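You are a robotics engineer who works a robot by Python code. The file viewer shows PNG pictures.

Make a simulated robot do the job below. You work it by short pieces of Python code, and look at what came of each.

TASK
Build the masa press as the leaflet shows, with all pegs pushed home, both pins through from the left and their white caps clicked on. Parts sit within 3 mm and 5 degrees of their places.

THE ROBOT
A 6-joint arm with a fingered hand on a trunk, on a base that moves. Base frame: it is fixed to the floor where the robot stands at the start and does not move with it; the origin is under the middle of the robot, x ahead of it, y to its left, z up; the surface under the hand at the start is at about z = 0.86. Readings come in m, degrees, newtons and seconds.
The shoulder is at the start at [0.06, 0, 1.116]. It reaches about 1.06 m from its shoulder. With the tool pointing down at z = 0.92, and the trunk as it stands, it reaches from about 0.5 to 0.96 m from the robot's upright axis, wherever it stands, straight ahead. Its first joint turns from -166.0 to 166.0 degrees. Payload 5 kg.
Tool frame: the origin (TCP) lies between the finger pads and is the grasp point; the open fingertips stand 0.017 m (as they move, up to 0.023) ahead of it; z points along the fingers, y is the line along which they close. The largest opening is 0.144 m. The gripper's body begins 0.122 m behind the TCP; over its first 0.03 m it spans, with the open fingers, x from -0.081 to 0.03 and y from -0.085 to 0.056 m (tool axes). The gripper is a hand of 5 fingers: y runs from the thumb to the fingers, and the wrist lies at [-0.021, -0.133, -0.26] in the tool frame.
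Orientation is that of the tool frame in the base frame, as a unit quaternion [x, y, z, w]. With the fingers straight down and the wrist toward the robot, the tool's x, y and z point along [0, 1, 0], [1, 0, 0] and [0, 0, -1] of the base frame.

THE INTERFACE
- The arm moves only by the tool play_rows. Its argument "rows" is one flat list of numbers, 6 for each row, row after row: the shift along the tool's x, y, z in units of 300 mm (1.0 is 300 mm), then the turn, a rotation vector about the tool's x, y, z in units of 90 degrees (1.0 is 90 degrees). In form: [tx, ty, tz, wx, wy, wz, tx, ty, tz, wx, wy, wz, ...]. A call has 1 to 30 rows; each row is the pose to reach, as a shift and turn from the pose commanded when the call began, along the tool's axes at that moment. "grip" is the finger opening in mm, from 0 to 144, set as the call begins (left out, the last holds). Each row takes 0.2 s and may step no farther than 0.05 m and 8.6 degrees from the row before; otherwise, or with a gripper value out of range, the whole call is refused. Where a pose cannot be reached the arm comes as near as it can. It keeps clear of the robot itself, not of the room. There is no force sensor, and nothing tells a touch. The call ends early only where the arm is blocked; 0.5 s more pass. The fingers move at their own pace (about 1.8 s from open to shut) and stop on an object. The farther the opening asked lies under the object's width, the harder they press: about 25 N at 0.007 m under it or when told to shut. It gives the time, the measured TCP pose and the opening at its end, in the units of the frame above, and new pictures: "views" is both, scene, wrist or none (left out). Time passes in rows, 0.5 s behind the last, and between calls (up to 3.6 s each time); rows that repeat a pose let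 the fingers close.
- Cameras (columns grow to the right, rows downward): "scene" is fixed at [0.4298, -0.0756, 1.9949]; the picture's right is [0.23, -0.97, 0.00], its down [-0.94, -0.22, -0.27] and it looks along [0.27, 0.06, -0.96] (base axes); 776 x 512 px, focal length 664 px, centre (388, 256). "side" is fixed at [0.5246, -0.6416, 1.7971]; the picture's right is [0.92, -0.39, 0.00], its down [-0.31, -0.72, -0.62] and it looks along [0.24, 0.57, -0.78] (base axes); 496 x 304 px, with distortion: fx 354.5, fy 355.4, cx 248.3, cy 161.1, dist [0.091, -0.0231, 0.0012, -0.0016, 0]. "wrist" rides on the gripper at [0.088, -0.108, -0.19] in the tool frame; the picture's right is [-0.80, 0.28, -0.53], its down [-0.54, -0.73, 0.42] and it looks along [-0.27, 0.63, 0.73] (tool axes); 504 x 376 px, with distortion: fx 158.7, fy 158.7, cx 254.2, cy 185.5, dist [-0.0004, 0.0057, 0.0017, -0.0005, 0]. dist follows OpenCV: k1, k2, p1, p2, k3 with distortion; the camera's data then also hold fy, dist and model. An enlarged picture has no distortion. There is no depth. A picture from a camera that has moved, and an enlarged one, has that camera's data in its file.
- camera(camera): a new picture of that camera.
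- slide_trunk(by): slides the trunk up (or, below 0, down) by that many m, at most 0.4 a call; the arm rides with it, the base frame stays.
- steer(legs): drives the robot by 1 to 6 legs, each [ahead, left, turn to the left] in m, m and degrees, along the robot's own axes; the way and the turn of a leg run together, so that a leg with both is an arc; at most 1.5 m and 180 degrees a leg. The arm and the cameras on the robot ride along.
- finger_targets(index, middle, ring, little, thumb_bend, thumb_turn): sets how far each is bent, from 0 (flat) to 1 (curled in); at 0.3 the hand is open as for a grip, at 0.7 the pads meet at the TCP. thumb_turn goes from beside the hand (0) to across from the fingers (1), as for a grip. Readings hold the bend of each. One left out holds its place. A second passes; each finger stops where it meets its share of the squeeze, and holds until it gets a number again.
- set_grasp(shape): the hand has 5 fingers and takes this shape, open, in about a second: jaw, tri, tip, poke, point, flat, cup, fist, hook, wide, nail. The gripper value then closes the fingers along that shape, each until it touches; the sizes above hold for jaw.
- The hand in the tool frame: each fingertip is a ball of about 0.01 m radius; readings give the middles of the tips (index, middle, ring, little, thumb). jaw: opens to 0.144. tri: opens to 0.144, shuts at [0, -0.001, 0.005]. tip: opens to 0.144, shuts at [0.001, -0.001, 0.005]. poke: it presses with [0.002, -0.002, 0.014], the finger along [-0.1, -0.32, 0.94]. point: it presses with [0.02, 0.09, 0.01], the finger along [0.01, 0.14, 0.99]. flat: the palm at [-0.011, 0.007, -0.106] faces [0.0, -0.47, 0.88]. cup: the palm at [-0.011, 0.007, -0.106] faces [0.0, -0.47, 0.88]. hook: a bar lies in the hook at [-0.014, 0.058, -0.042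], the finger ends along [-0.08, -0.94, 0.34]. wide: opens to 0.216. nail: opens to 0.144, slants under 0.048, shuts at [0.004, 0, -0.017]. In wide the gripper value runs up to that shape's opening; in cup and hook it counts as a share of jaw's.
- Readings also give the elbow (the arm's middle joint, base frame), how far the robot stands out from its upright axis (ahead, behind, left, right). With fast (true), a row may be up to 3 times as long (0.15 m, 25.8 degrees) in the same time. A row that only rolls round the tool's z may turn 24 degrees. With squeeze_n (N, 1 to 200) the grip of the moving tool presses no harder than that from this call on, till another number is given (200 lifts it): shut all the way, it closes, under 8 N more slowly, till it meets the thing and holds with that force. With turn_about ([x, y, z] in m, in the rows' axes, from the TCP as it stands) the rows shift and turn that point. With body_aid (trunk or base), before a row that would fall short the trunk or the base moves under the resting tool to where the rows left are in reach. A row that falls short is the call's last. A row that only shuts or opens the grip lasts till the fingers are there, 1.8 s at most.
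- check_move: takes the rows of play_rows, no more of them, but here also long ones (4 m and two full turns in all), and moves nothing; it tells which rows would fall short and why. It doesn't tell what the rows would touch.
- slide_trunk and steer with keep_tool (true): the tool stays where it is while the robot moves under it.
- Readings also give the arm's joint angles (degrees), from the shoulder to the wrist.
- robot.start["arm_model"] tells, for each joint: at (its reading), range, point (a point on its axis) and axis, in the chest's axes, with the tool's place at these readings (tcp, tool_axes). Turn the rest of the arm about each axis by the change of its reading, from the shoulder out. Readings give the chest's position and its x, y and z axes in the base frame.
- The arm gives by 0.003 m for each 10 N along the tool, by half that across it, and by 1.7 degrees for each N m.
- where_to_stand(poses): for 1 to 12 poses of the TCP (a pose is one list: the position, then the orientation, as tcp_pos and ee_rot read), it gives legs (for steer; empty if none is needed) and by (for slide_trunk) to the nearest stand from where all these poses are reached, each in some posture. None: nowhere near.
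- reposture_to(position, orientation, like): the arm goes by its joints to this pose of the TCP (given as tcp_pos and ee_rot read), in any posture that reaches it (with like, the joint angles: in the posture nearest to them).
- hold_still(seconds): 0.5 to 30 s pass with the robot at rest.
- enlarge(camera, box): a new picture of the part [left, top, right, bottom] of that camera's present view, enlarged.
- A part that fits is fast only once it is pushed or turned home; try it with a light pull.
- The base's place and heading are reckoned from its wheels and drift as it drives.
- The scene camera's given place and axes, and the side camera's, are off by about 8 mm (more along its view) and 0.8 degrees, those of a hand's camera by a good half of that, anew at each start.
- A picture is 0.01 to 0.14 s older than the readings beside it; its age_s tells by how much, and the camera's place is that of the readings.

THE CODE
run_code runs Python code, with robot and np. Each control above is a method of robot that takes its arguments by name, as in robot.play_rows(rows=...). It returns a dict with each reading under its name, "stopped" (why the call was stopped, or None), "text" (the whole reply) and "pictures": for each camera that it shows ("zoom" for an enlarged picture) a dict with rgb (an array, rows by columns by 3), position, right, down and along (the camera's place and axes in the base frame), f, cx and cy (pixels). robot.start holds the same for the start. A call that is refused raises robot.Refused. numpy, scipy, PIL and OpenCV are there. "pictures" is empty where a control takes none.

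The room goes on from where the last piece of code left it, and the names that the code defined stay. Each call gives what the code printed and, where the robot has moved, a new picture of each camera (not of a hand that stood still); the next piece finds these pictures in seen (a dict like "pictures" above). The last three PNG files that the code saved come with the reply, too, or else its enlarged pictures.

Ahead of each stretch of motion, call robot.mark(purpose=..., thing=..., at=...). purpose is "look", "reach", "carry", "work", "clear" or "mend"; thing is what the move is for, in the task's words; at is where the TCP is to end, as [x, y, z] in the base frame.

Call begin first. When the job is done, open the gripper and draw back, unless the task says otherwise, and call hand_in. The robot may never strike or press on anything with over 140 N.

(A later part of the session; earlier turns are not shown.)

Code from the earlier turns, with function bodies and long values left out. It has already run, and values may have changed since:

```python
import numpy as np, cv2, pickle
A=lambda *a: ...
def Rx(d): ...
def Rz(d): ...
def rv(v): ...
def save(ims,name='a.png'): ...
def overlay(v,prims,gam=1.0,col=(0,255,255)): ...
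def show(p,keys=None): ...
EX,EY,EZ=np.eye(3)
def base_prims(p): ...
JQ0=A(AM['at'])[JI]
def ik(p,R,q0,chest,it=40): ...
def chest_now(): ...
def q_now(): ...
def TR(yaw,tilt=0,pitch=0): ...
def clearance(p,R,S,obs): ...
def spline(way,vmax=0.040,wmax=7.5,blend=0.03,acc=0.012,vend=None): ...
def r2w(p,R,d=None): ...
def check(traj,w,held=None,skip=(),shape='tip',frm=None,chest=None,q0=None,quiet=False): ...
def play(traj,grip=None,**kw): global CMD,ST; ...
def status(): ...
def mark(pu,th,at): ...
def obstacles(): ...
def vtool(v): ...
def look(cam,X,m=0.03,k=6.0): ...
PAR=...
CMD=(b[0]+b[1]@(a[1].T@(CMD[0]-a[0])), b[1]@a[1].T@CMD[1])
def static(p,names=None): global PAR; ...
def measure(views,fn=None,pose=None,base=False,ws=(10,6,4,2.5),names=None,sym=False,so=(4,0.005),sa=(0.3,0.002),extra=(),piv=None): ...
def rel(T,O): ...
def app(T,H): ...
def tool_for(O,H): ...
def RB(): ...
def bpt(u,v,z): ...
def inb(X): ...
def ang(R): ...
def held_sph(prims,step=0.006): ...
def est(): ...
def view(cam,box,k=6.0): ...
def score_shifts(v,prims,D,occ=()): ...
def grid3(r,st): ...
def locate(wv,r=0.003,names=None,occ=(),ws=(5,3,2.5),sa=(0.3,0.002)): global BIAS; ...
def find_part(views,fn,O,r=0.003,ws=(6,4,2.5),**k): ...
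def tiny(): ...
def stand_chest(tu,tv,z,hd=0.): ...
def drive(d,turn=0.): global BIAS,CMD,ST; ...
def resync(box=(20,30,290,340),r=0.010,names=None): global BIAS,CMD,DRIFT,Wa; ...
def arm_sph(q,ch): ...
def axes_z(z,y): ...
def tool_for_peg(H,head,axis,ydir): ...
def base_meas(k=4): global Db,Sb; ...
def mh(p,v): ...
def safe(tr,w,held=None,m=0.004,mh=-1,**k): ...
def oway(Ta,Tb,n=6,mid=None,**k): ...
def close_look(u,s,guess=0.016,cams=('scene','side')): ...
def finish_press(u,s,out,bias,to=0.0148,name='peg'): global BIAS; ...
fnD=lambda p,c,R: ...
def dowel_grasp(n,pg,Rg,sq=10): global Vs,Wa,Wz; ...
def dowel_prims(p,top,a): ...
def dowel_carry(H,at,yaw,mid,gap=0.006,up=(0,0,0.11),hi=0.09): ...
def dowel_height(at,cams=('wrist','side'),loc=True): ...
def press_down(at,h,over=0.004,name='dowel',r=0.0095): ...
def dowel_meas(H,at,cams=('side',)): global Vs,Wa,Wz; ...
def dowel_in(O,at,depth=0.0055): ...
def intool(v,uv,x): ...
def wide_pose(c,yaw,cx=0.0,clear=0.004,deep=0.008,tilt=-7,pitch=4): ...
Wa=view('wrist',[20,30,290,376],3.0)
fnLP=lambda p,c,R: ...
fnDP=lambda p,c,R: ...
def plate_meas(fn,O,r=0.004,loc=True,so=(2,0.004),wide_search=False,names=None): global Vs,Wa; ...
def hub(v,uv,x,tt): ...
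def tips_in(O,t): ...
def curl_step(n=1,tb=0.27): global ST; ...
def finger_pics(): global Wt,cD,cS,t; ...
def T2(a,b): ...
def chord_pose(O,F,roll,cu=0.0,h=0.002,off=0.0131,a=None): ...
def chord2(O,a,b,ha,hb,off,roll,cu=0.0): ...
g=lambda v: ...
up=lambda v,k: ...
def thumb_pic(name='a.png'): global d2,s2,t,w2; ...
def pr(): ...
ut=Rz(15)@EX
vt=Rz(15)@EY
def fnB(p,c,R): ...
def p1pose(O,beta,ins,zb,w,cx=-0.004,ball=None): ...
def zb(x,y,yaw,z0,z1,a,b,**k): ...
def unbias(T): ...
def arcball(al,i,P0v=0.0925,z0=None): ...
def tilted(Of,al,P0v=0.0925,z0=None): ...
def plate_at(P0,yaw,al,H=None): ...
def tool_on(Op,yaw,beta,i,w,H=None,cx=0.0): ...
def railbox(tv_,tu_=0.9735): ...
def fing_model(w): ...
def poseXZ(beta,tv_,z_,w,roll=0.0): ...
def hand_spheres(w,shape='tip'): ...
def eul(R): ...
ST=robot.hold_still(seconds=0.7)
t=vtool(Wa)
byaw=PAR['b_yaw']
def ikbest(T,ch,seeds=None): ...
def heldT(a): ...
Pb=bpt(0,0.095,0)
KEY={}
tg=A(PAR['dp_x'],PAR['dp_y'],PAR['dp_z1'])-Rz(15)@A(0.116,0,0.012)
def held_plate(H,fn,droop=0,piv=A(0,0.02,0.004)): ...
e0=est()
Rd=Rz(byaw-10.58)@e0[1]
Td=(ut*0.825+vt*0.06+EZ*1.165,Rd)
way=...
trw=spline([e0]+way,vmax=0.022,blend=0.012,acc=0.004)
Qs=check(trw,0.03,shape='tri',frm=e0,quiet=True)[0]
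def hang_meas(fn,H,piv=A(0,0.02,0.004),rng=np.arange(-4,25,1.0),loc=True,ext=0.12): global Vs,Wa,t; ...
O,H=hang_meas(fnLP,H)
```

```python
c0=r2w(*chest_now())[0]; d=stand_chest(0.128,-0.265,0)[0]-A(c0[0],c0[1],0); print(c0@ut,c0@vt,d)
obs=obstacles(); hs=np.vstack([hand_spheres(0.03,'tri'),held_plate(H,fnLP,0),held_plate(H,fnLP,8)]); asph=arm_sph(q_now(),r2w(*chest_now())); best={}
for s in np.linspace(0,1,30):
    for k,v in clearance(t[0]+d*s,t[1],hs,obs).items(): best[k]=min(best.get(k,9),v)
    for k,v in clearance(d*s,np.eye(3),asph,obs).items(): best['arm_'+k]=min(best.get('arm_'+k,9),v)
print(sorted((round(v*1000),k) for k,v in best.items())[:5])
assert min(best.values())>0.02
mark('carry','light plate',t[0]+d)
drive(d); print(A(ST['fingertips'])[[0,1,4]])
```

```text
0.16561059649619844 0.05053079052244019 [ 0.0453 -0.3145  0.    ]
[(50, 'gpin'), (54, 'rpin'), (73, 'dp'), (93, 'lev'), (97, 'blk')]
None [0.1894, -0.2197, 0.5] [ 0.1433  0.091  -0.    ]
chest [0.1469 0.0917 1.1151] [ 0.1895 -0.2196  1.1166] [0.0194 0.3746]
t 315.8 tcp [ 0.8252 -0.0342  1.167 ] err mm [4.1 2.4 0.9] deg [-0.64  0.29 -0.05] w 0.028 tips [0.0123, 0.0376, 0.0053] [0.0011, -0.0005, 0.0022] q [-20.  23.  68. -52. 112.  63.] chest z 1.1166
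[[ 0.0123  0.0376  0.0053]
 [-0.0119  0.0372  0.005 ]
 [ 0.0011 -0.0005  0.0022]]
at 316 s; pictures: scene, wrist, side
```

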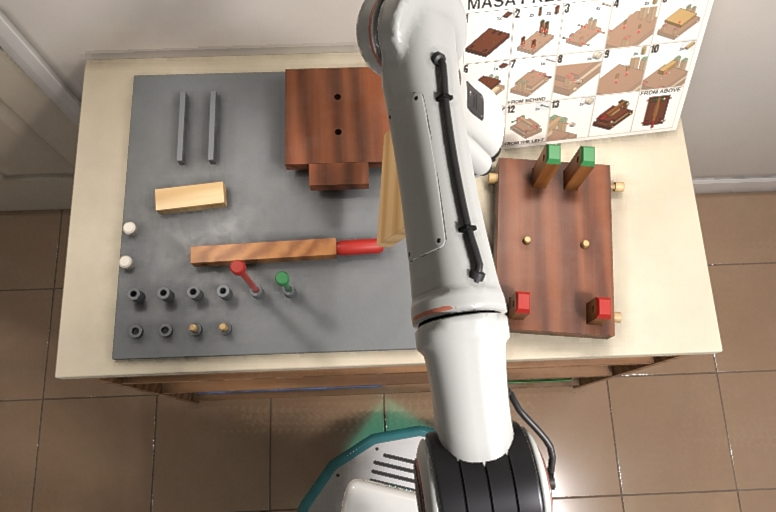

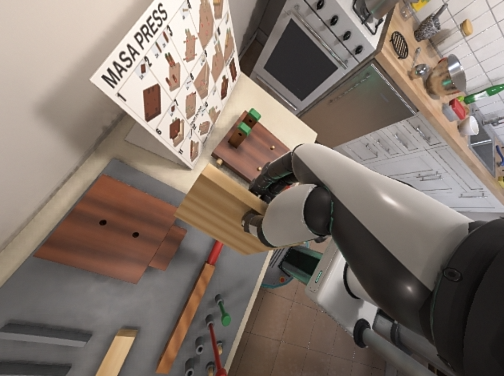

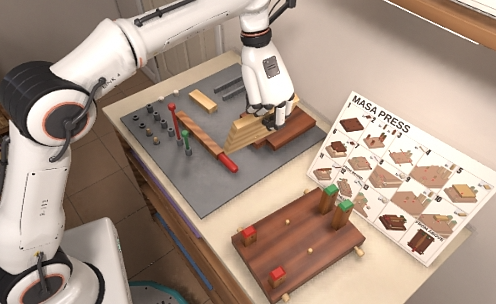

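```python
t=resync(box=(20,90,320,370))
save([overlay(Wa,static(PAR),0.8)],'b.png')
O,H=hang_meas(fnLP,H,rng=np.arange(-4,5,1.)); print(H[0],ang(H[1]))
base_meas(); show(PAR,['b_x','b_y','b_yaw']); status()
```

```text
best (np.float64(580.2174363879608), np.float64(2.220446049250313e-16), array([ 0.001,  0.002, -0.001]))
fit [('wrist', 942, 0.28)]
v450 adj deg [-0.07 -0.03  0.02] mm [-0.8 -1.2  1. ] | tool-cmd mm [3.3 1.2 1.9] deg [-0.7   0.27 -0.03]
drift -0.04342579098594034 [-1.0605 -0.7952]
fit [('wrist', 715, 0.32)]
v451 adj deg [-0.02  0.02 -0.01] mm [0.1 0.1 0. ] | tool-cmd mm [0.1 0.1 2. ] deg [-0.72  0.29 -0.01]
droop 0.0
fit [('wrist', 760, 0.32), ('scene', 174, 0.36), ('side', 355, 0.17)]
v451 adj deg [-0.01 -0.03 -0.01] mm [-0.2  0.1 -0. ] | tool-cmd mm [-0.2  0.1  1.9] deg [-0.71  0.23 -0.01]
part d: deg [ 0.01 -0.3  -0.16] mm [ 0.4  0.2 -0.5] sd [0.05 0.05 0.07] [0.11 0.16 0.23]
tips in part [[12.5, -73.3, -28.9], [-11.7, -74.0, -29.1], [-35.8, -171.8, 15.6], [-51.7, -179.3, 15.3], [0.5, -76.2, 8.9]]
[ 0.8213 -0.0135  1.0923] [  9.41  -0.15 -67.69]
[0.0016 0.0076 0.0785] [90.58  1.8   0.38]
base moved mm,mm,deg [ 0.01 -0.01 -0.01]
{'b_x': 0.8273, 'b_y': -0.2865, 'b_yaw': 9.1982}
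t 315.8 tcp [ 0.8243 -0.0354  1.167 ] err mm [0.  0.  0.9] deg [-0.64  0.29 -0.05] w 0.028 tips [0.0123, 0.0376, 0.0053] [0.0011, -0.0005, 0.0022] q [-20.  23.  68. -52. 112.  63.] chest z 1.1166
at 316 s; pictures: b.png, a.png
```

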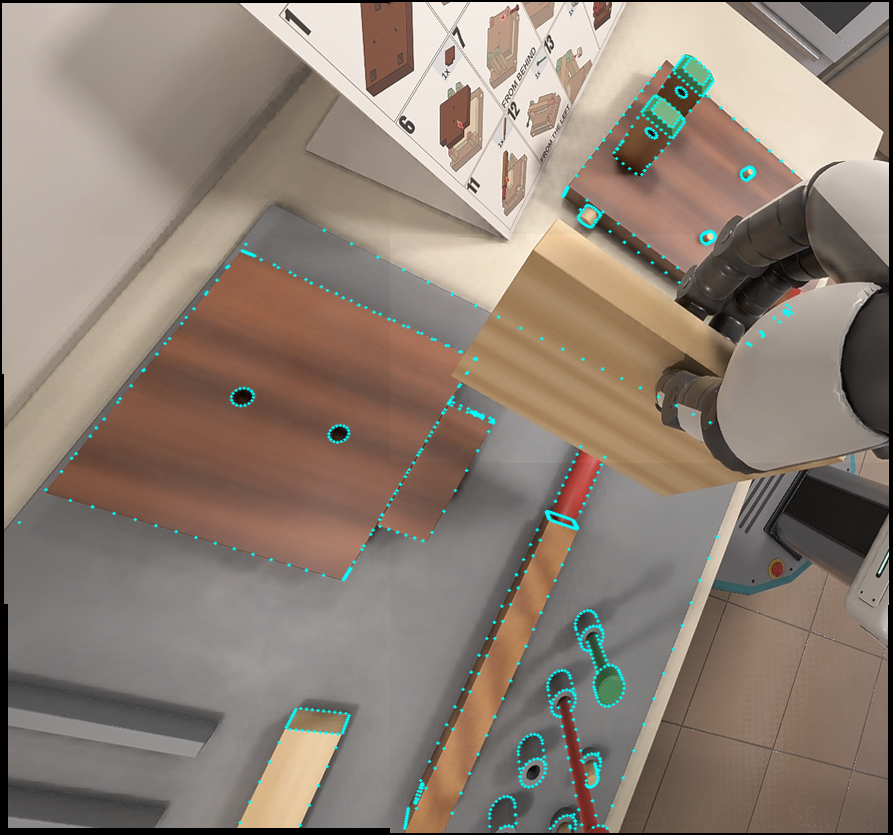

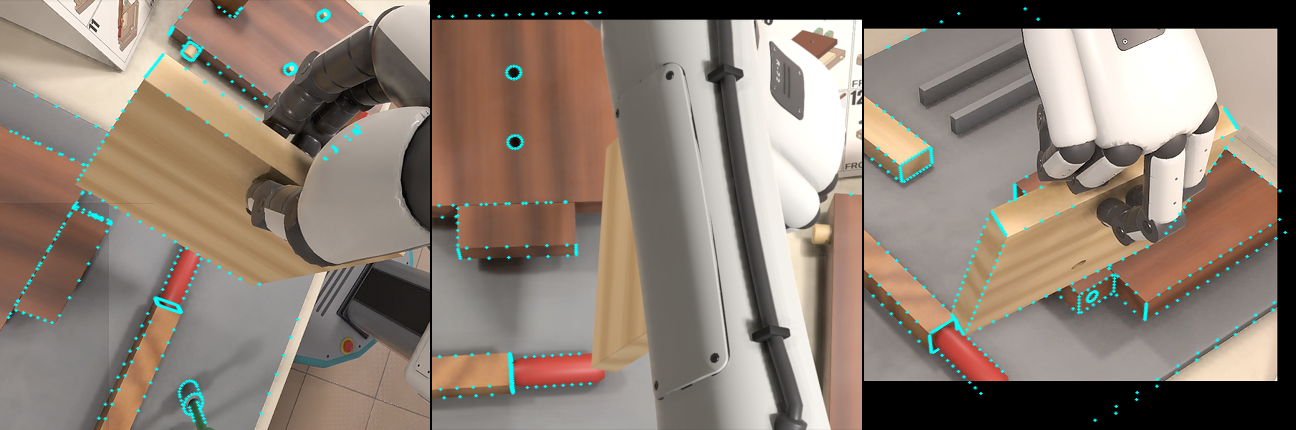

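```python
byaw=PAR['b_yaw']; PIN=A(0.0005,0.0185,0.0036)
def Hrot(H,d,piv=None):
    piv=PIN if piv is None else piv; M=Rx(d); return (M@(H[0]-piv)+piv,M@H[1])
Pb=bpt(0,0.095,0)
Th_=tool_for(plate_at(Pb+EZ*0.015,byaw,66,0.0214),H)
e0=est()
trw=spline([e0,(Th_[0]+A(0,0,0.06)+RB()@A(0,0.03,0),Th_[1]),Th_],vmax=0.025,blend=0.025,acc=0.004)
for dr in (0,6): r=check(trw,0.055,held_plate(H,fnLP,dr),shape='tri',frm=e0)
safe(trw,0.055,held_plate(H,fnLP,0),shape='tri',frm=e0,mh=0.005)
mark('carry','light plate',Th_[0])
play([unbias(T) for T in trw])
O,H=hang_meas(fnLP,H,rng=np.arange(-3,4,1.)); print(H[0],ang(H[1]))
def lp_state(O,Hh=0.022):
    c=[inb(O[0]+O[1]@A(a_*0.095,0.095,-Hh)) for a_ in(-1,1)]; hl=[inb(O[0]+O[1]@A(0,s*0.05,-Hh)) for s in(1,-1)]
    print('low edge near/far',np.round(A(c)*1000,1).tolist(),'holes',np.round(A(hl)*1000,1).tolist(),'euler',eul(RB().T@O[1]))
lp_state(O)
```

```text
rows 16 | hand [] | held [('postRL', 8, 15), ('base', 15, 15), ('postGL', 17, 15), ('pegLn', 31, 15)] | ik bad [] | q end [  0.  17.  88. -39.  87.  57.] max dq [3. 1. 2. 1. 3. 2.] min|q5| 87.0
rows 16 | hand [] | held [('postRL', 8, 15), ('base', 9, 15), ('postGL', 11, 15), ('dowL', 21, 15)] | ik bad [] | q end [  0.  17.  88. -39.  87.  57.] max dq [3. 1. 2. 1. 3. 2.] min|q5| 87.0
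rows 16 | hand [] | held [('postRL', 8, 15), ('base', 15, 15), ('postGL', 17, 15), ('pegLn', 31, 15)] | ik bad [] | q end [  0.  17.  88. -39.  87.  57.] max dq [3. 1. 2. 1. 3. 2.] min|q5| 87.0
t 320.1 tcp [ 0.8169 -0.2382  1.0863] err mm [-1.5 -2.6  3. ] deg [-0.82  0.37 -0.15] w 0.0258 tips [0.0121, 0.0367, 0.0044] [0.0, -0.0014, 0.0024] q [  1.  16.  88. -40.  88.  57.] chest z 1.1155
fit [('wrist', 410, 0.44)]
v456 adj deg [-0.1   0.19 -0.1 ] mm [-2.1 -1.6  1.8] | tool-cmd mm [-2.  -1.4  3.8] deg [-0.82  0.48 -0.11]
droop 2.0
fit [('wrist', 446, 0.38), ('scene', 197, 0.44), ('side', 312, 0.35)]
v456 adj deg [-0.09  0.11 -0.09] mm [-2.4 -1.6  1.7] | tool-cmd mm [-2.3 -1.5  3.6] deg [-0.81  0.4  -0.1 ]
part d: deg [-0.58 -0.36  0.76] mm [-0.8 -0.2  1.6] sd [0.05 0.05 0.06] [0.09 0.09 0.27]
tips in part [[12.5, -74.5, -28.5], [-11.5, -74.2, -29.2], [-35.0, -173.7, 9.9], [-49.5, -180.7, 11.5], [-0.0, -78.0, 9.4]]
[ 0.8125 -0.2156  1.0093] [  9.87  -0.11 -68.7 ]
[0.001  0.0108 0.08  ] [87.95  1.1  -0.14]
low edge near/far [[-98.3, 85.2, 12.8], [91.7, 87.4, 13.2]] holes [[-3.2, 69.9, 54.9], [-3.0, 33.6, 148.1]] euler [  0.67  -0.11 -68.7 ]
at 320 s; pictures: scene, wrist, side, a.png
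```

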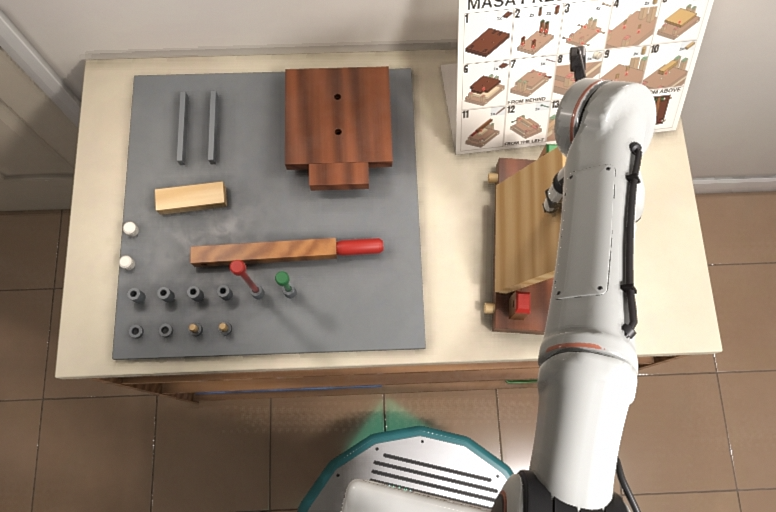

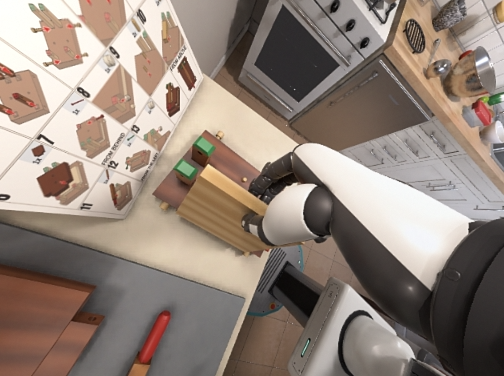

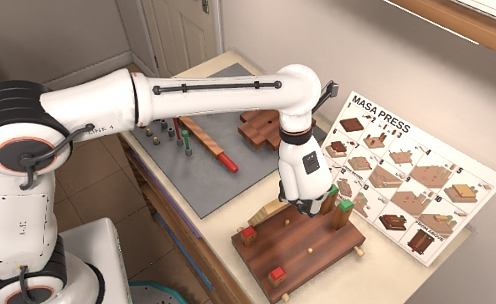

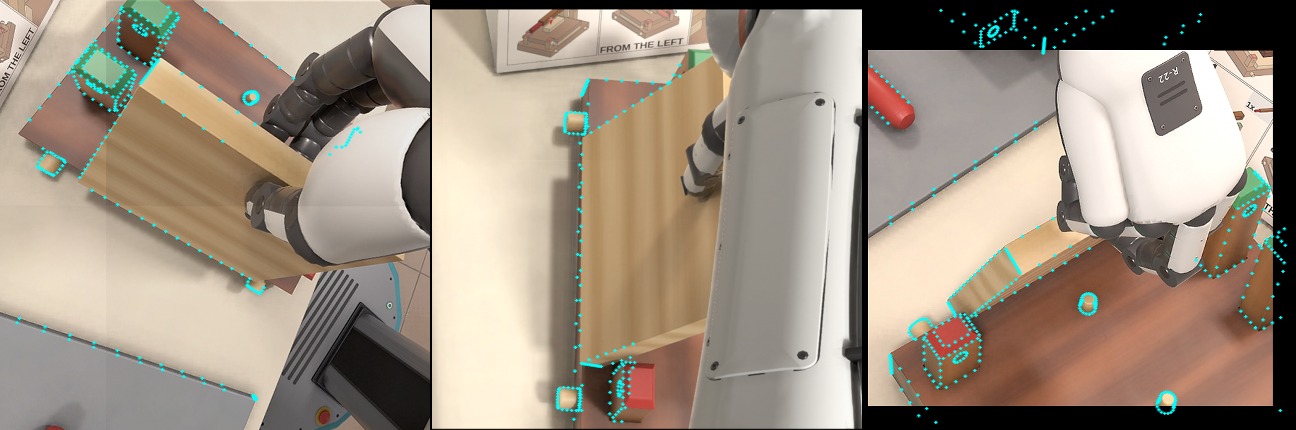

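```python
def lp_meas(O,fn=None,r=0.003,loc=True,base=False,ext=0.17,so=(3,0.004)):
    global Wa,Vs,t
    fn=fn or fnLP; c=[bpt(a_,b_,0.03) for a_ in(-.15,.15) for b_ in(-.1,.1)]+[O[0]]
    Wa=view('wrist',[70,60,340,330],4); Vs=[look('scene',c,0.03,k=5),look('side',c,0.03,k=6)]
    if loc: locate([Wa],r=0.003,occ=fn(PAR,*O))
    O=find_part([Wa]+Vs,fn,O,r=r,ws=(8,5,3,2.5),so=so); O=measure([Wa]+Vs,fn,O,ws=(4,3,2.5),so=so,base=base); t=vtool(Wa)
    save([overlay(v.around(O[0],ext,600),static(PAR)+fn(PAR,*O),0.8) for v in [Wa]+Vs],'a.png'); tips_in(O,t); return O
O=lp_meas(O); lp_state(O); H=rel(t,O)
```

```text
fit [('wrist', 404, 0.43)]
v459 adj deg [ 0.02 -0.01  0.01] mm [-0.  -0.1 -0.1] | tool-cmd mm [-2.  -1.5  3.7] deg [-0.8   0.47 -0.1 ]
fit [('wrist', 441, 0.36), ('scene', 208, 0.48), ('side', 574, 0.44)]
v459 adj deg [ 0.03 -0.09  0.02] mm [-0.2 -0.1 -0.3] | tool-cmd mm [-2.3 -1.6  3.5] deg [-0.79  0.39 -0.09]
part d: deg [-0.01  0.01  0.01] mm [ 0.  -0.   0.1] sd [0.05 0.04 0.05] [0.08 0.07 0.23]
fit [('wrist', 441, 0.36), ('scene', 208, 0.48), ('side', 574, 0.44)]
v459 adj deg [ 0.03 -0.09  0.02] mm [-0.2 -0.1 -0.3] | tool-cmd mm [-2.3 -1.6  3.5] deg [-0.79  0.39 -0.09]
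part d: deg [ 0. -0.  0.] mm [-0. -0.  0.] sd [0.05 0.04 0.05] [0.08 0.07 0.23]
tips in part [[12.4, -74.3, -28.6], [-11.6, -74.0, -29.3], [-35.1, -173.5, 9.7], [-49.6, -180.5, 11.3], [-0.1, -77.8, 9.3]]
low edge near/far [[-98.3, 85.1, 12.9], [91.7, 87.4, 13.3]] holes [[-3.2, 69.9, 55.0], [-2.9, 33.6, 148.2]] euler [  0.68  -0.1  -68.71]
at 320 s; pictures: a.png
```

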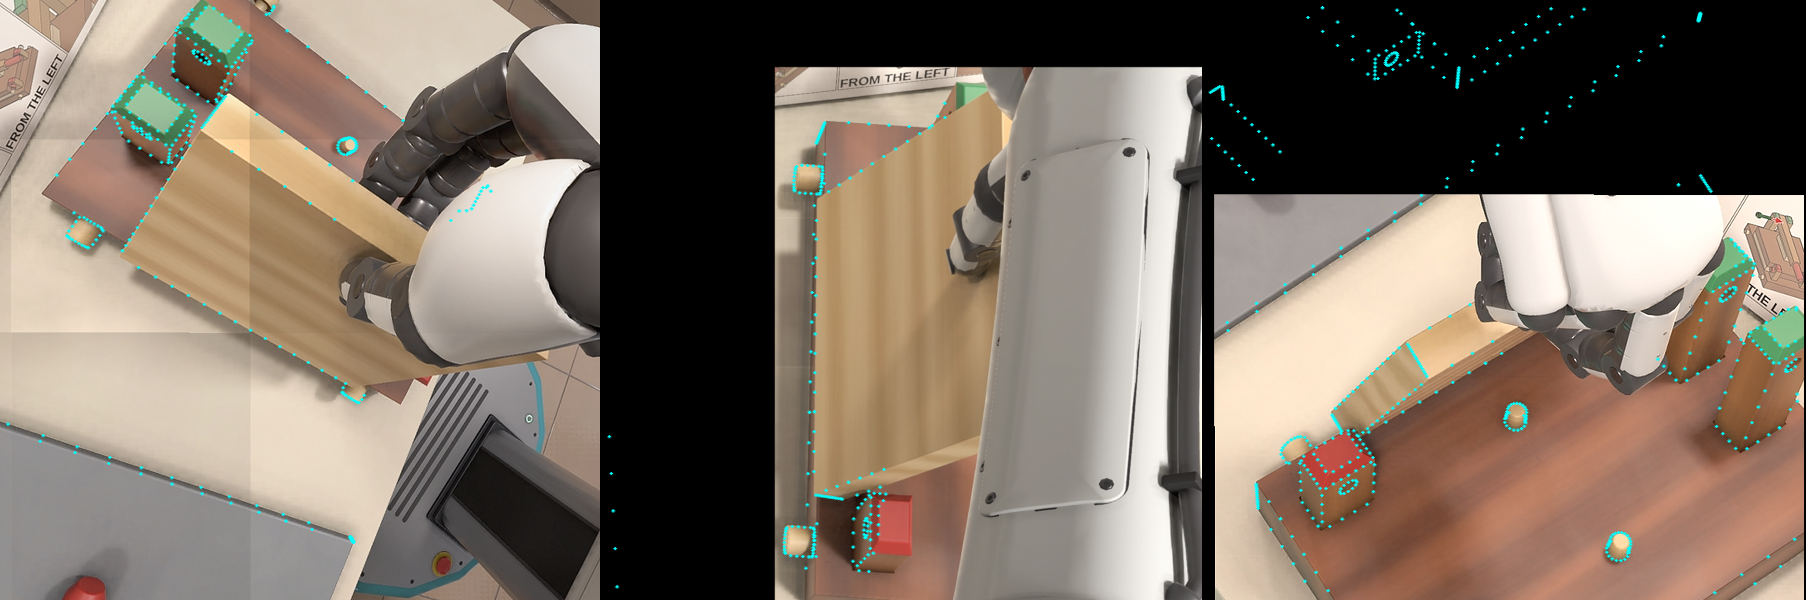

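```python
BIAS=(t[0]-CMD[0],t[1]@CMD[1].T); H0=H
def lay(al,d,v=0.0938,u=0.0,z=0.0,Hh=None): return tool_for(plate_at(bpt(u,v,z),byaw,al,0.022),Hrot(H0 if Hh is None else Hh,d))
way=[lay(68.5,0,z=0.008),lay(68,0.5,z=0.0005),lay(64,3),lay(58,7),lay(50,9),lay(42,11),lay(34,12.5),lay(26,14)]
trw=spline([est()]+way,vmax=0.013,wmax=3,blend=0.003,acc=0.003)
check(trw,0.055,shape='tri',frm=est())
mark('carry','light plate',way[-1][0])
play([unbias(T) for T in trw]); print(A(ST['fingertips'])[[0,1,4]])
O=lp_meas(plate_at(bpt(0,0.0938,0),byaw,26,0.022),r=0.005); lp_state(O); H=rel(t,O); print(H[0],ang(H[1]))
```

```text
rows 16 | hand [] | held [] | ik bad [] | q end [ 22.  35.  77. -14.  91.  27.] max dq [3. 2. 1. 3. 1. 4.] min|q5| 84.0
t 323.6 tcp [ 0.8362 -0.3348  1.0009] err mm [-0.7 -4.3  2.7] deg [-0.44  0.13 -0.34] w 0.0258 tips [0.0122, 0.0396, 0.0063] [0.0003, 0.0023, 0.0005] q [ 23.  35.  77. -13.  91.  26.] chest z 1.1165
[[ 0.0122  0.0396  0.0063]
 [-0.0122  0.0384  0.006 ]
 [ 0.0003  0.0023  0.0005]]
fit [('wrist', 511, 0.39)]
v462 adj deg [ 0.41 -0.33 -0.18] mm [ 0.6 -1.6  0.5] | tool-cmd mm [-1.6 -3.2  4. ] deg [-0.38  0.06 -0.27]
coarse [ 0.8 -3.3  0. ]
fit [('wrist', 547, 0.37), ('scene', 594, 0.49), ('side', 177, 0.41)]
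v462 adj deg [ 0.41 -0.35 -0.19] mm [ 0.5 -1.7  0.5] | tool-cmd mm [-1.8 -3.3  4. ] deg [-0.38  0.04 -0.28]
part d: deg [ 0.23  0.01 -0.07] mm [ 0.2 -0.3 -0.5] sd [0.06 0.07 0.04] [0.06 0.05 0.12]
fit [('wrist', 547, 0.37), ('scene', 594, 0.49), ('side', 177, 0.41)]
v462 adj deg [ 0.41 -0.35 -0.19] mm [ 0.5 -1.7  0.5] | tool-cmd mm [-1.8 -3.3  4. ] deg [-0.38  0.04 -0.28]
part d: deg [-0. -0.  0.] mm [0. 0. 0.] sd [0.06 0.07 0.04] [0.06 0.05 0.12]
tips in part [[12.7, -75.9, -29.5], [-11.7, -76.2, -28.7], [-36.1, -164.0, 34.3], [-50.7, -170.4, 37.4], [0.1, -74.1, 8.0]]
low edge near/far [[-94.4, 90.4, -0.2], [95.6, 90.1, -0.1]] holes [[0.5, 49.7, 19.4], [0.4, -40.3, 62.9]] euler [ -0.07  -0.03 -25.77]
[ 0.0007 -0.0051  0.0746] [101.81   1.11   0.48]
at 324 s; pictures: scene, wrist, side, a.png
```

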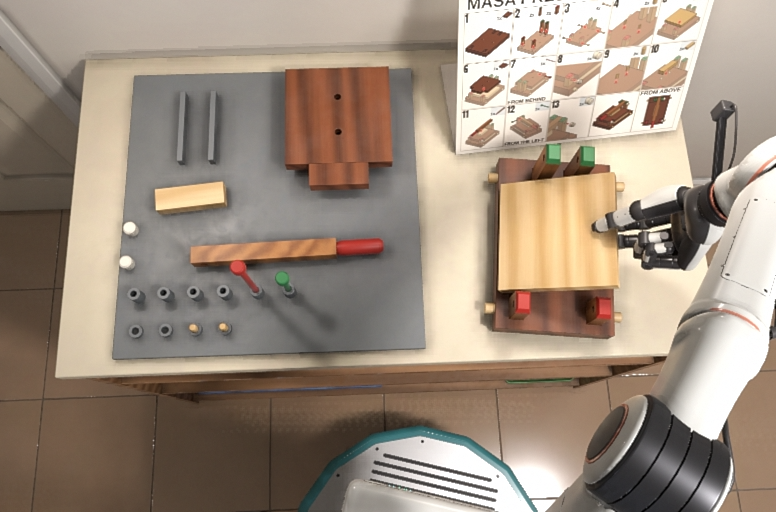

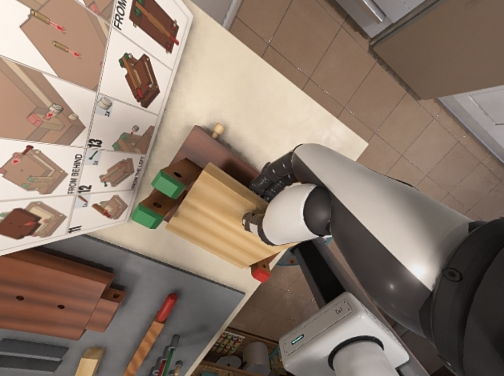

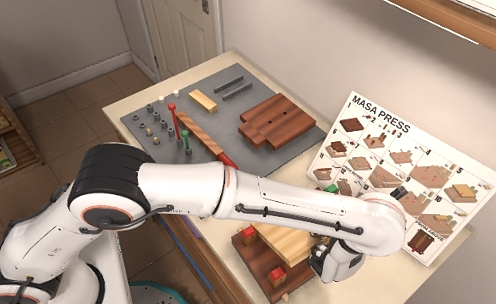

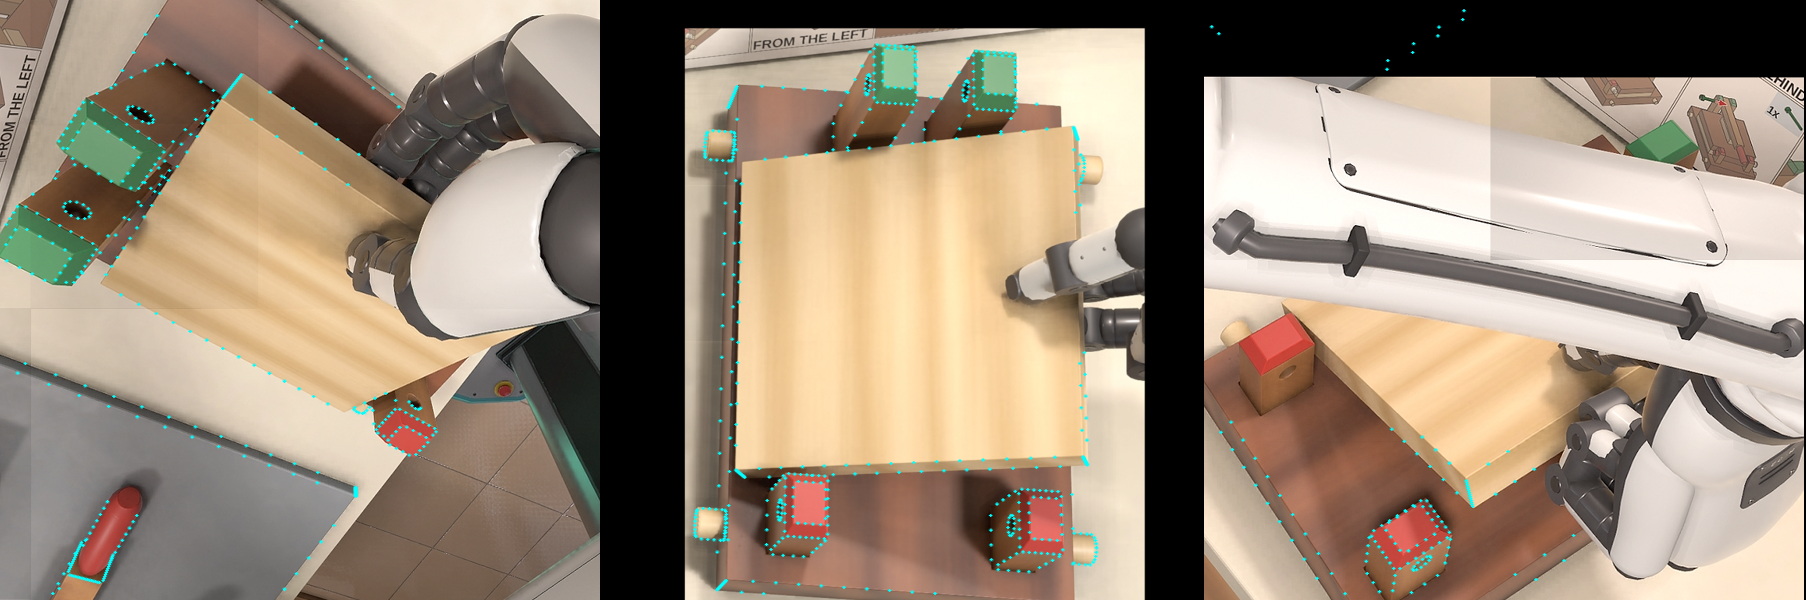

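```python
BIAS=(t[0]-CMD[0],t[1]@CMD[1].T); H0=H
way=[lay(23,1.5,v=0.0925),lay(19,3.5,v=0.0938),lay(16,6,v=0.0938),lay(13,8.5,v=0.094),lay(10,11.5,v=0.0945)]
trw=spline([est()]+way,vmax=0.007,wmax=2,blend=0.002,acc=0.003)
check(trw,0.058,shape='tri',frm=est())
mark('carry','light plate',way[-1][0])
play([unbias(T) for T in trw]); print(A(ST['fingertips'])[[0,1,4]])
O=lp_meas(plate_at(bpt(0,0.0945,0),byaw,10,0.022),r=0.004); lp_state(O); H=rel(t,O); print(H[0],ang(H[1]), [np.round(inb(t[0]+t[1]@A(x))*1000,1) for x in ST['fingertips'][:2]])
```

```text
rows 9 | hand [('base', 6, 8), ('dowR', 19, 8)] | held [] | ik bad [] | q end [ 25.  41.  75. -10.  90.  23.] max dq [1. 1. 1. 1. 0. 1.] min|q5| 90.0
t 325.9 tcp [ 0.8365 -0.3488  0.96  ] err mm [-2.4 -3.6  4.1] deg [-0.06  0.33 -0.17] w 0.0267 tips [0.0122, 0.0396, 0.0063] [0.0003, 0.0023, 0.0005] q [ 25.  41.  74. -10.  91.  22.] chest z 1.1165
[[ 0.0122  0.0396  0.0063]
 [-0.0112  0.0392  0.0065]
 [ 0.0003  0.0023  0.0005]]
fit [('wrist', 481, 0.38)]
v465 adj deg [0.39 0.29 0.22] mm [-1.1 -0.5  0.8] | tool-cmd mm [-2.9 -3.7  4.8] deg [ 0.02  0.33 -0.06]
fit [('wrist', 530, 0.39), ('scene', 579, 0.52), ('side', 265, 0.4)]
v465 adj deg [0.39 0.28 0.21] mm [-1.2 -0.5  0.8] | tool-cmd mm [-3.  -3.7  4.8] deg [ 0.02  0.32 -0.07]
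part d: deg [-0.27 -0.02 -0.56] mm [ 0.5 -0.5  0.2] sd [0.08 0.08 0.04] [0.05 0.05 0.13]
fit [('wrist', 530, 0.39), ('scene', 579, 0.52), ('side', 265, 0.4)]
v465 adj deg [0.39 0.28 0.21] mm [-1.2 -0.5  0.8] | tool-cmd mm [-3.  -3.7  4.8] deg [ 0.02  0.32 -0.07]
part d: deg [-0. -0.  0.] mm [ 0.  0. -0.] sd [0.08 0.08 0.04] [0.05 0.05 0.13]
tips in part [[12.5, -78.8, -28.5], [-10.9, -78.9, -28.5], [-35.6, -153.8, 50.7], [-50.1, -159.6, 54.9], [-0.1, -70.1, 8.0]]
low edge near/far [[-94.5, 94.1, -0.2], [95.5, 92.2, -0.3]] holes [[0.0, 48.9, 7.8], [-0.9, -49.5, 25.6]] euler [ -0.55   0.02 -10.27]
[ 0.0018 -0.0172  0.0682] [112.6    1.82   0.04] [array([ 11.3, -79.1,  24.4]), array([-12.1, -79.1,  24.3])]
at 326 s; pictures: scene, wrist, side, a.png
```

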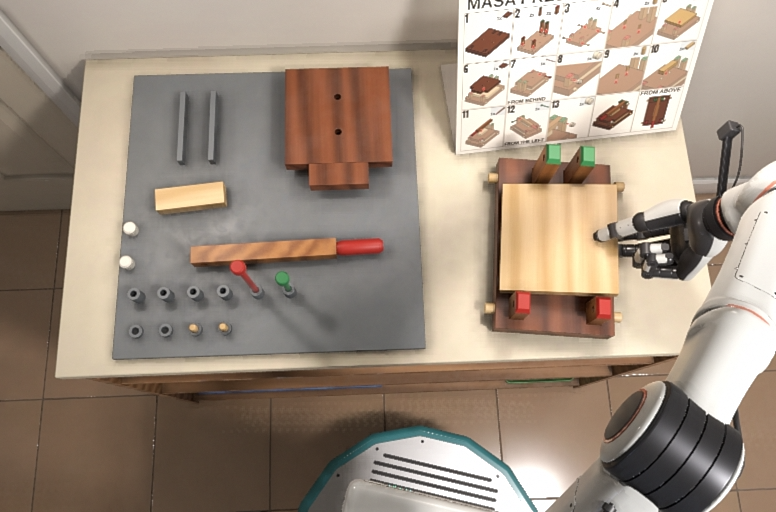

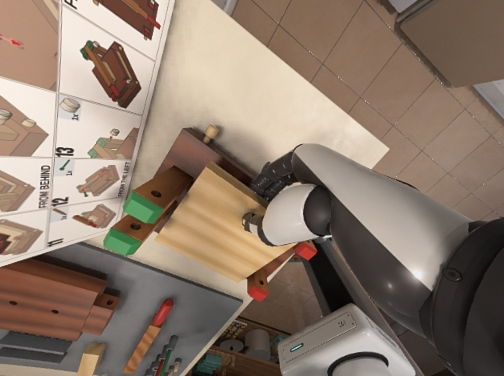

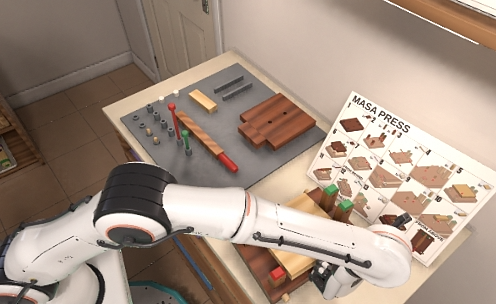

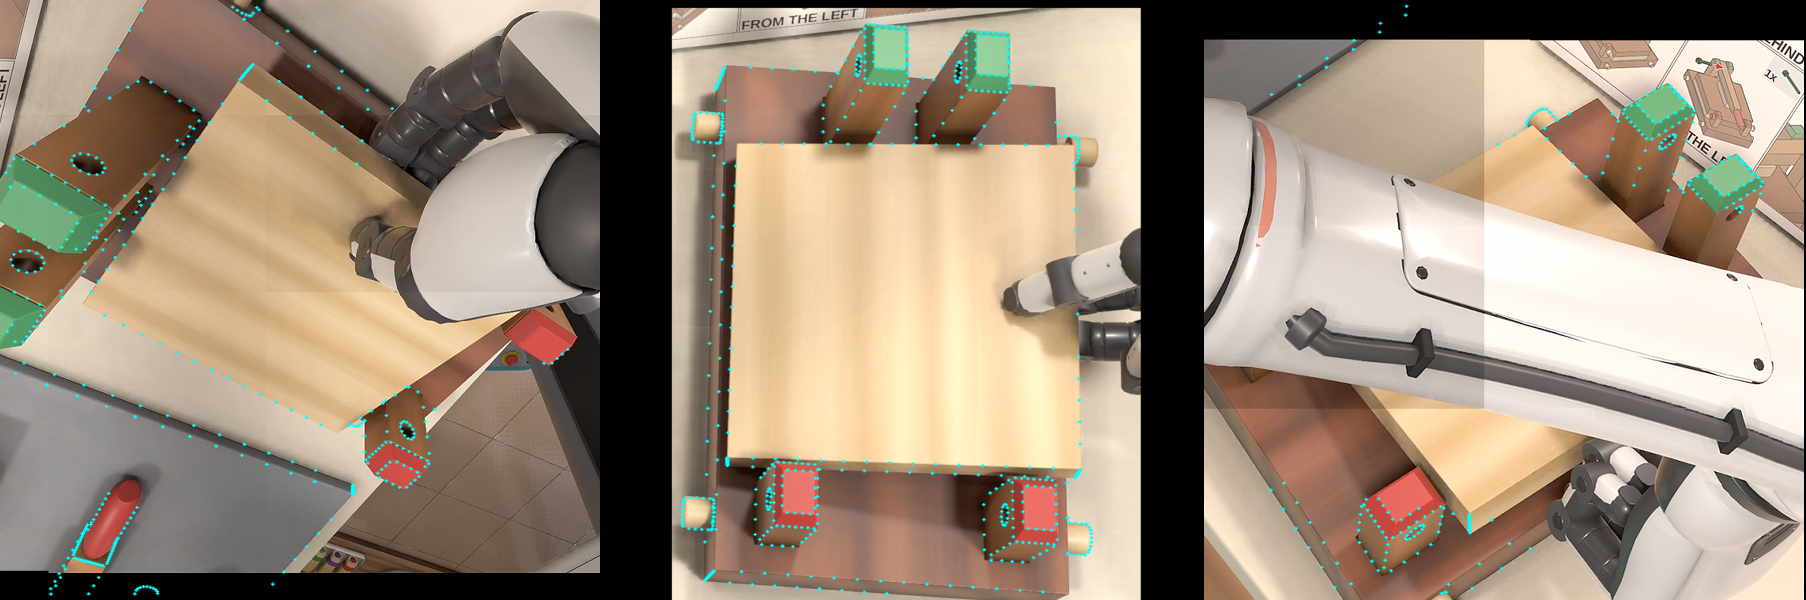

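```python
BIAS=(t[0]-CMD[0],t[1]@CMD[1].T)
bl=A(0.0003,0.039,0.0055); b0=90-np.degrees(np.arccos(-t[1][2,2])); print(b0,inb(t[0]+t[1]@bl)*1000)
def ballpose(v,z,beta,u=0.0006):
    R=rv(-RB()[:,0]*np.radians(beta-b0))@t[1]; return bpt(u,v,z)-R@bl,R
way=[ballpose(*x) for x in ((-.0785,.0215,38),(-.079,.018,44),(-.0805,.015,50),(-.083,.013,55),(-.092,.0128,57),(-.100,.0125,57),(-.107,.011,57),(-.116,.011,57))]
trw=spline([est()]+way,vmax=0.005,wmax=2.5,blend=0.002,acc=0.003)
check(trw,0.058,shape='tri',frm=est())
print([round(clearance(*T,fing_model(0.058)[0],{'b':base_prims(PAR)[:1]})['b']*1e3,1) for T in trw])
mark('clear','light plate',way[-1][0])
play([CMD,CMD]+[unbias(T) for T in trw],grip=58); print(A(ST['fingertips'])[[0,1,4]])
O=lp_meas((bpt(0,0,0.022),RB()),r=0.006); lp_state(O); print(inb(O[0])*1000)
```

```text
32.88139294825632 [ -0.5694 -79.6164  25.1845]
rows 17 | hand [('base', 3, 13), ('dowR', 17, 4)] | held [] | ik bad [] | q end [ 18.  33.  86. -23.  69.  45.] max dq [1. 1. 2. 2. 3. 3.] min|q5| 69.0
[6.3, 5.6, 5.1, 4.9, 4.7, 4.5, 4.4, 4.2, 4.1, 3.5, 3.4, 3.2, 3.0, 2.9, 4.8, 7.8, 9.8]
t 335.0 tcp [ 0.8417 -0.3707  0.9355] err mm [-2.1 -2.8  3.7] deg [-0.35  0.32  0.01] w 0.061 tips [0.0123, 0.0412, 0.0064] [0.0, -0.0398, 0.0034] q [ 18.  33.  86. -23.  69.  45.] chest z 1.1165
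[[ 0.0123  0.0412  0.0064]
 [-0.0126  0.0413  0.0056]
 [ 0.     -0.0398  0.0034]]
fit [('wrist', 238, 0.56)]
v468 adj deg [-0.39 -0.03  0.11] mm [-0.1  0.5 -0.2] | tool-cmd mm [-3.1 -3.3  4.6] deg [-0.37  0.29  0.04]
coarse [0. 2. 6.]
fit [('wrist', 283, 0.46), ('scene', 588, 0.56), ('side', 266, 0.32)]
v468 adj deg [-0.36 -0.03  0.12] mm [-0.1  0.5 -0.2] | tool-cmd mm [-3.1 -3.3  4.6] deg [-0.34  0.3   0.05]
part d: deg [-4.59 -0.66  0.04] mm [-0.   1.6  1.3] sd [0.1  0.09 0.03] [0.05 0.05 0.14]
fit [('wrist', 283, 0.47), ('scene', 588, 0.55), ('side', 266, 0.32)]
v468 adj deg [-0.33 -0.03  0.11] mm [-0.1  0.4 -0.2] | tool-cmd mm [-3.1 -3.3  4.6] deg [-0.32  0.29  0.04]
part d: deg [ 0.01 -0.01  0.  ] mm [-0.  0.  0.] sd [0.1  0.09 0.03] [0.05 0.05 0.14]
tips in part [[12.1, -118.4, -29.9], [-12.8, -119.4, -29.5], [-35.6, -130.0, 68.0], [-50.9, -134.6, 77.9], [-1.7, -56.0, 21.5]]
low edge near/far [[-94.6, 96.4, -0.1], [95.4, 96.5, -0.4]] holes [[0.5, 51.6, 3.4], [0.6, -48.1, 11.4]] euler [ 0.04  0.07 -4.62]
[ 0.5421  3.5493 29.3298]
at 335 s; pictures: scene, wrist, side, a.png
```

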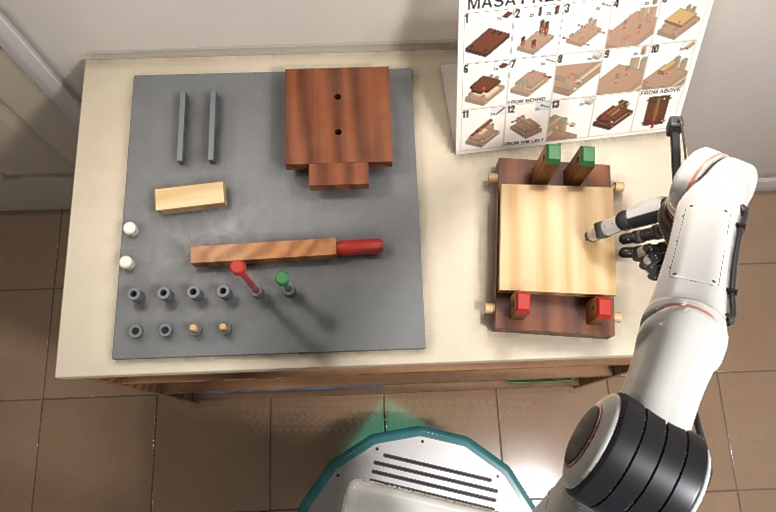

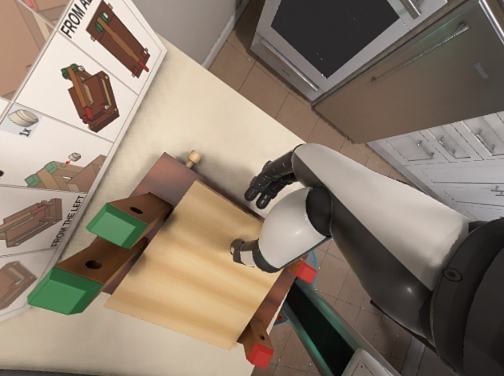

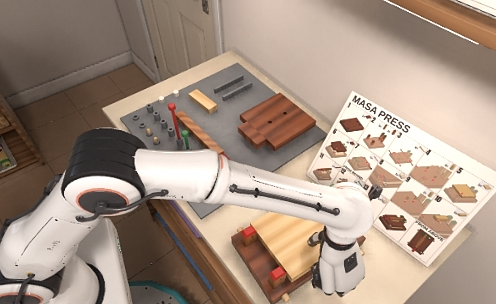

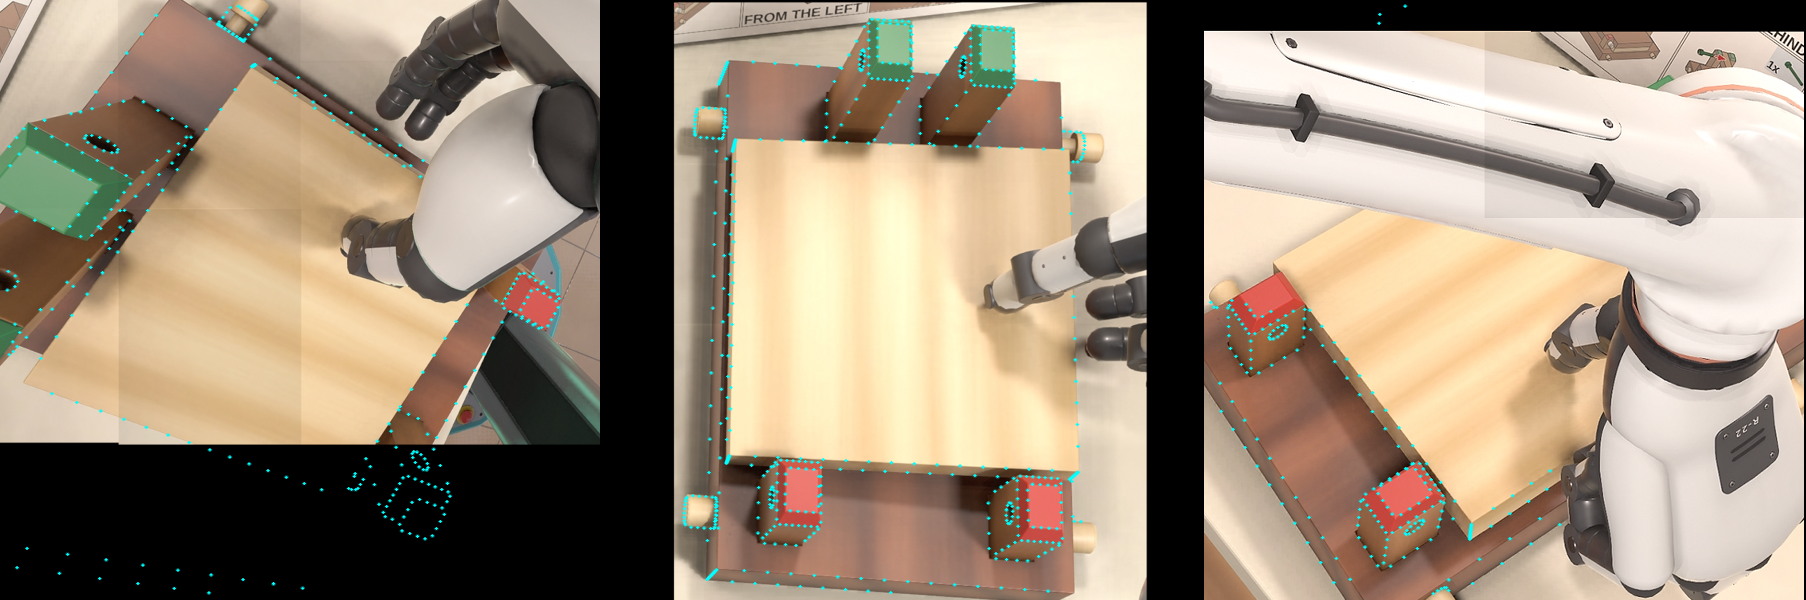

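```python
BIAS=(t[0]-CMD[0],t[1]@CMD[1].T); th=inb(t[0]+t[1]@A(ST['fingertips'][4])); print(th*1000)
e0=est(); B=RB()
way=[(e0[0]+B@A(0,0,-0.010),e0[1]),(e0[0]+B@A(0,-0.0005,-0.013),e0[1]),(e0[0]+B@A(0,-0.0025,-0.016),e0[1]),(e0[0]+B@A(0,-0.0025,0.030-th[2]),e0[1])]
trw=spline([e0]+way,vmax=0.004,blend=0.001,acc=0.003); check(trw,0.06,shape='tri',frm=e0)
mark('work','light plate',way[-1][0])
play([unbias(T) for T in trw]); print(A(ST['fingertips'])[[0,1,4]])
O=lp_meas((bpt(0,0,0.022),RB()),r=0.004); lp_state(O); print(inb(O[0])*1000)
```

```text
[ -1.1151 -50.5199  55.2675]
rows 8 | hand [('dowR', 6, 7), ('base', 7, 2), ('table', 16, 7)] | held [] | ik bad [] | q end [ 18.  35.  87. -22.  66.  47.] max dq [0. 0. 0. 0. 1. 0.] min|q5| 66.0
t 337.1 tcp [ 0.8438 -0.3767  0.9212] err mm [-0.4 -6.3 14.7] deg [0.65 0.04 0.03] w 0.0626 tips [0.0125, 0.0389, 0.006] [-0.0008, -0.0463, 0.0044] q [ 19.  35.  85. -22.  68.  44.] chest z 1.1158
[[ 0.0125  0.0389  0.006 ]
 [-0.0123  0.0392  0.006 ]
 [-0.0008 -0.0463  0.0044]]
fit [('wrist', 241, 0.53)]
v471 adj deg [ 0.09 -0.09 -0.08] mm [-0.9  1.2  0.1] | tool-cmd mm [-1.3 -5.  14.8] deg [ 0.74 -0.05 -0.04]
coarse [0.7 3.3 4. ]
fit [('wrist', 281, 0.58), ('scene', 598, 0.53), ('side', 230, 0.36)]
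v471 adj deg [ 0.13 -0.1  -0.07] mm [-0.8  1.2  0.1] | tool-cmd mm [-1.3 -5.1 14.8] deg [ 0.78 -0.06 -0.04]
part d: deg [-4.49 -0.68  0.5 ] mm [-0.1  0.1  3.9] sd [0.14 0.1  0.03] [0.06 0.05 0.17]
fit [('wrist', 280, 0.55), ('scene', 598, 0.54), ('side', 230, 0.35)]
v471 adj deg [ 0.14 -0.11 -0.08] mm [-0.8  1.2  0.1] | tool-cmd mm [-1.3 -5.1 14.8] deg [ 0.79 -0.07 -0.04]
part d: deg [-0.2   0.01 -0.02] mm [ 0.   0.  -0.2] sd [0.12 0.1  0.03] [0.05 0.05 0.14]
tips in part [[12.4, -119.4, -44.5], [-12.4, -119.8, -45.1], [-36.5, -134.0, 50.9], [-51.9, -138.6, 60.6], [-2.3, -53.7, 9.5]]
low edge near/far [[-94.7, 95.4, 0.1], [95.3, 97.0, -0.3]] holes [[0.7, 51.3, 3.6], [1.5, -48.3, 11.9]] euler [ 0.49  0.11 -4.73]
[ 1.1454  3.3195 29.6936]
at 339 s; pictures: scene, wrist, side, a.png
```

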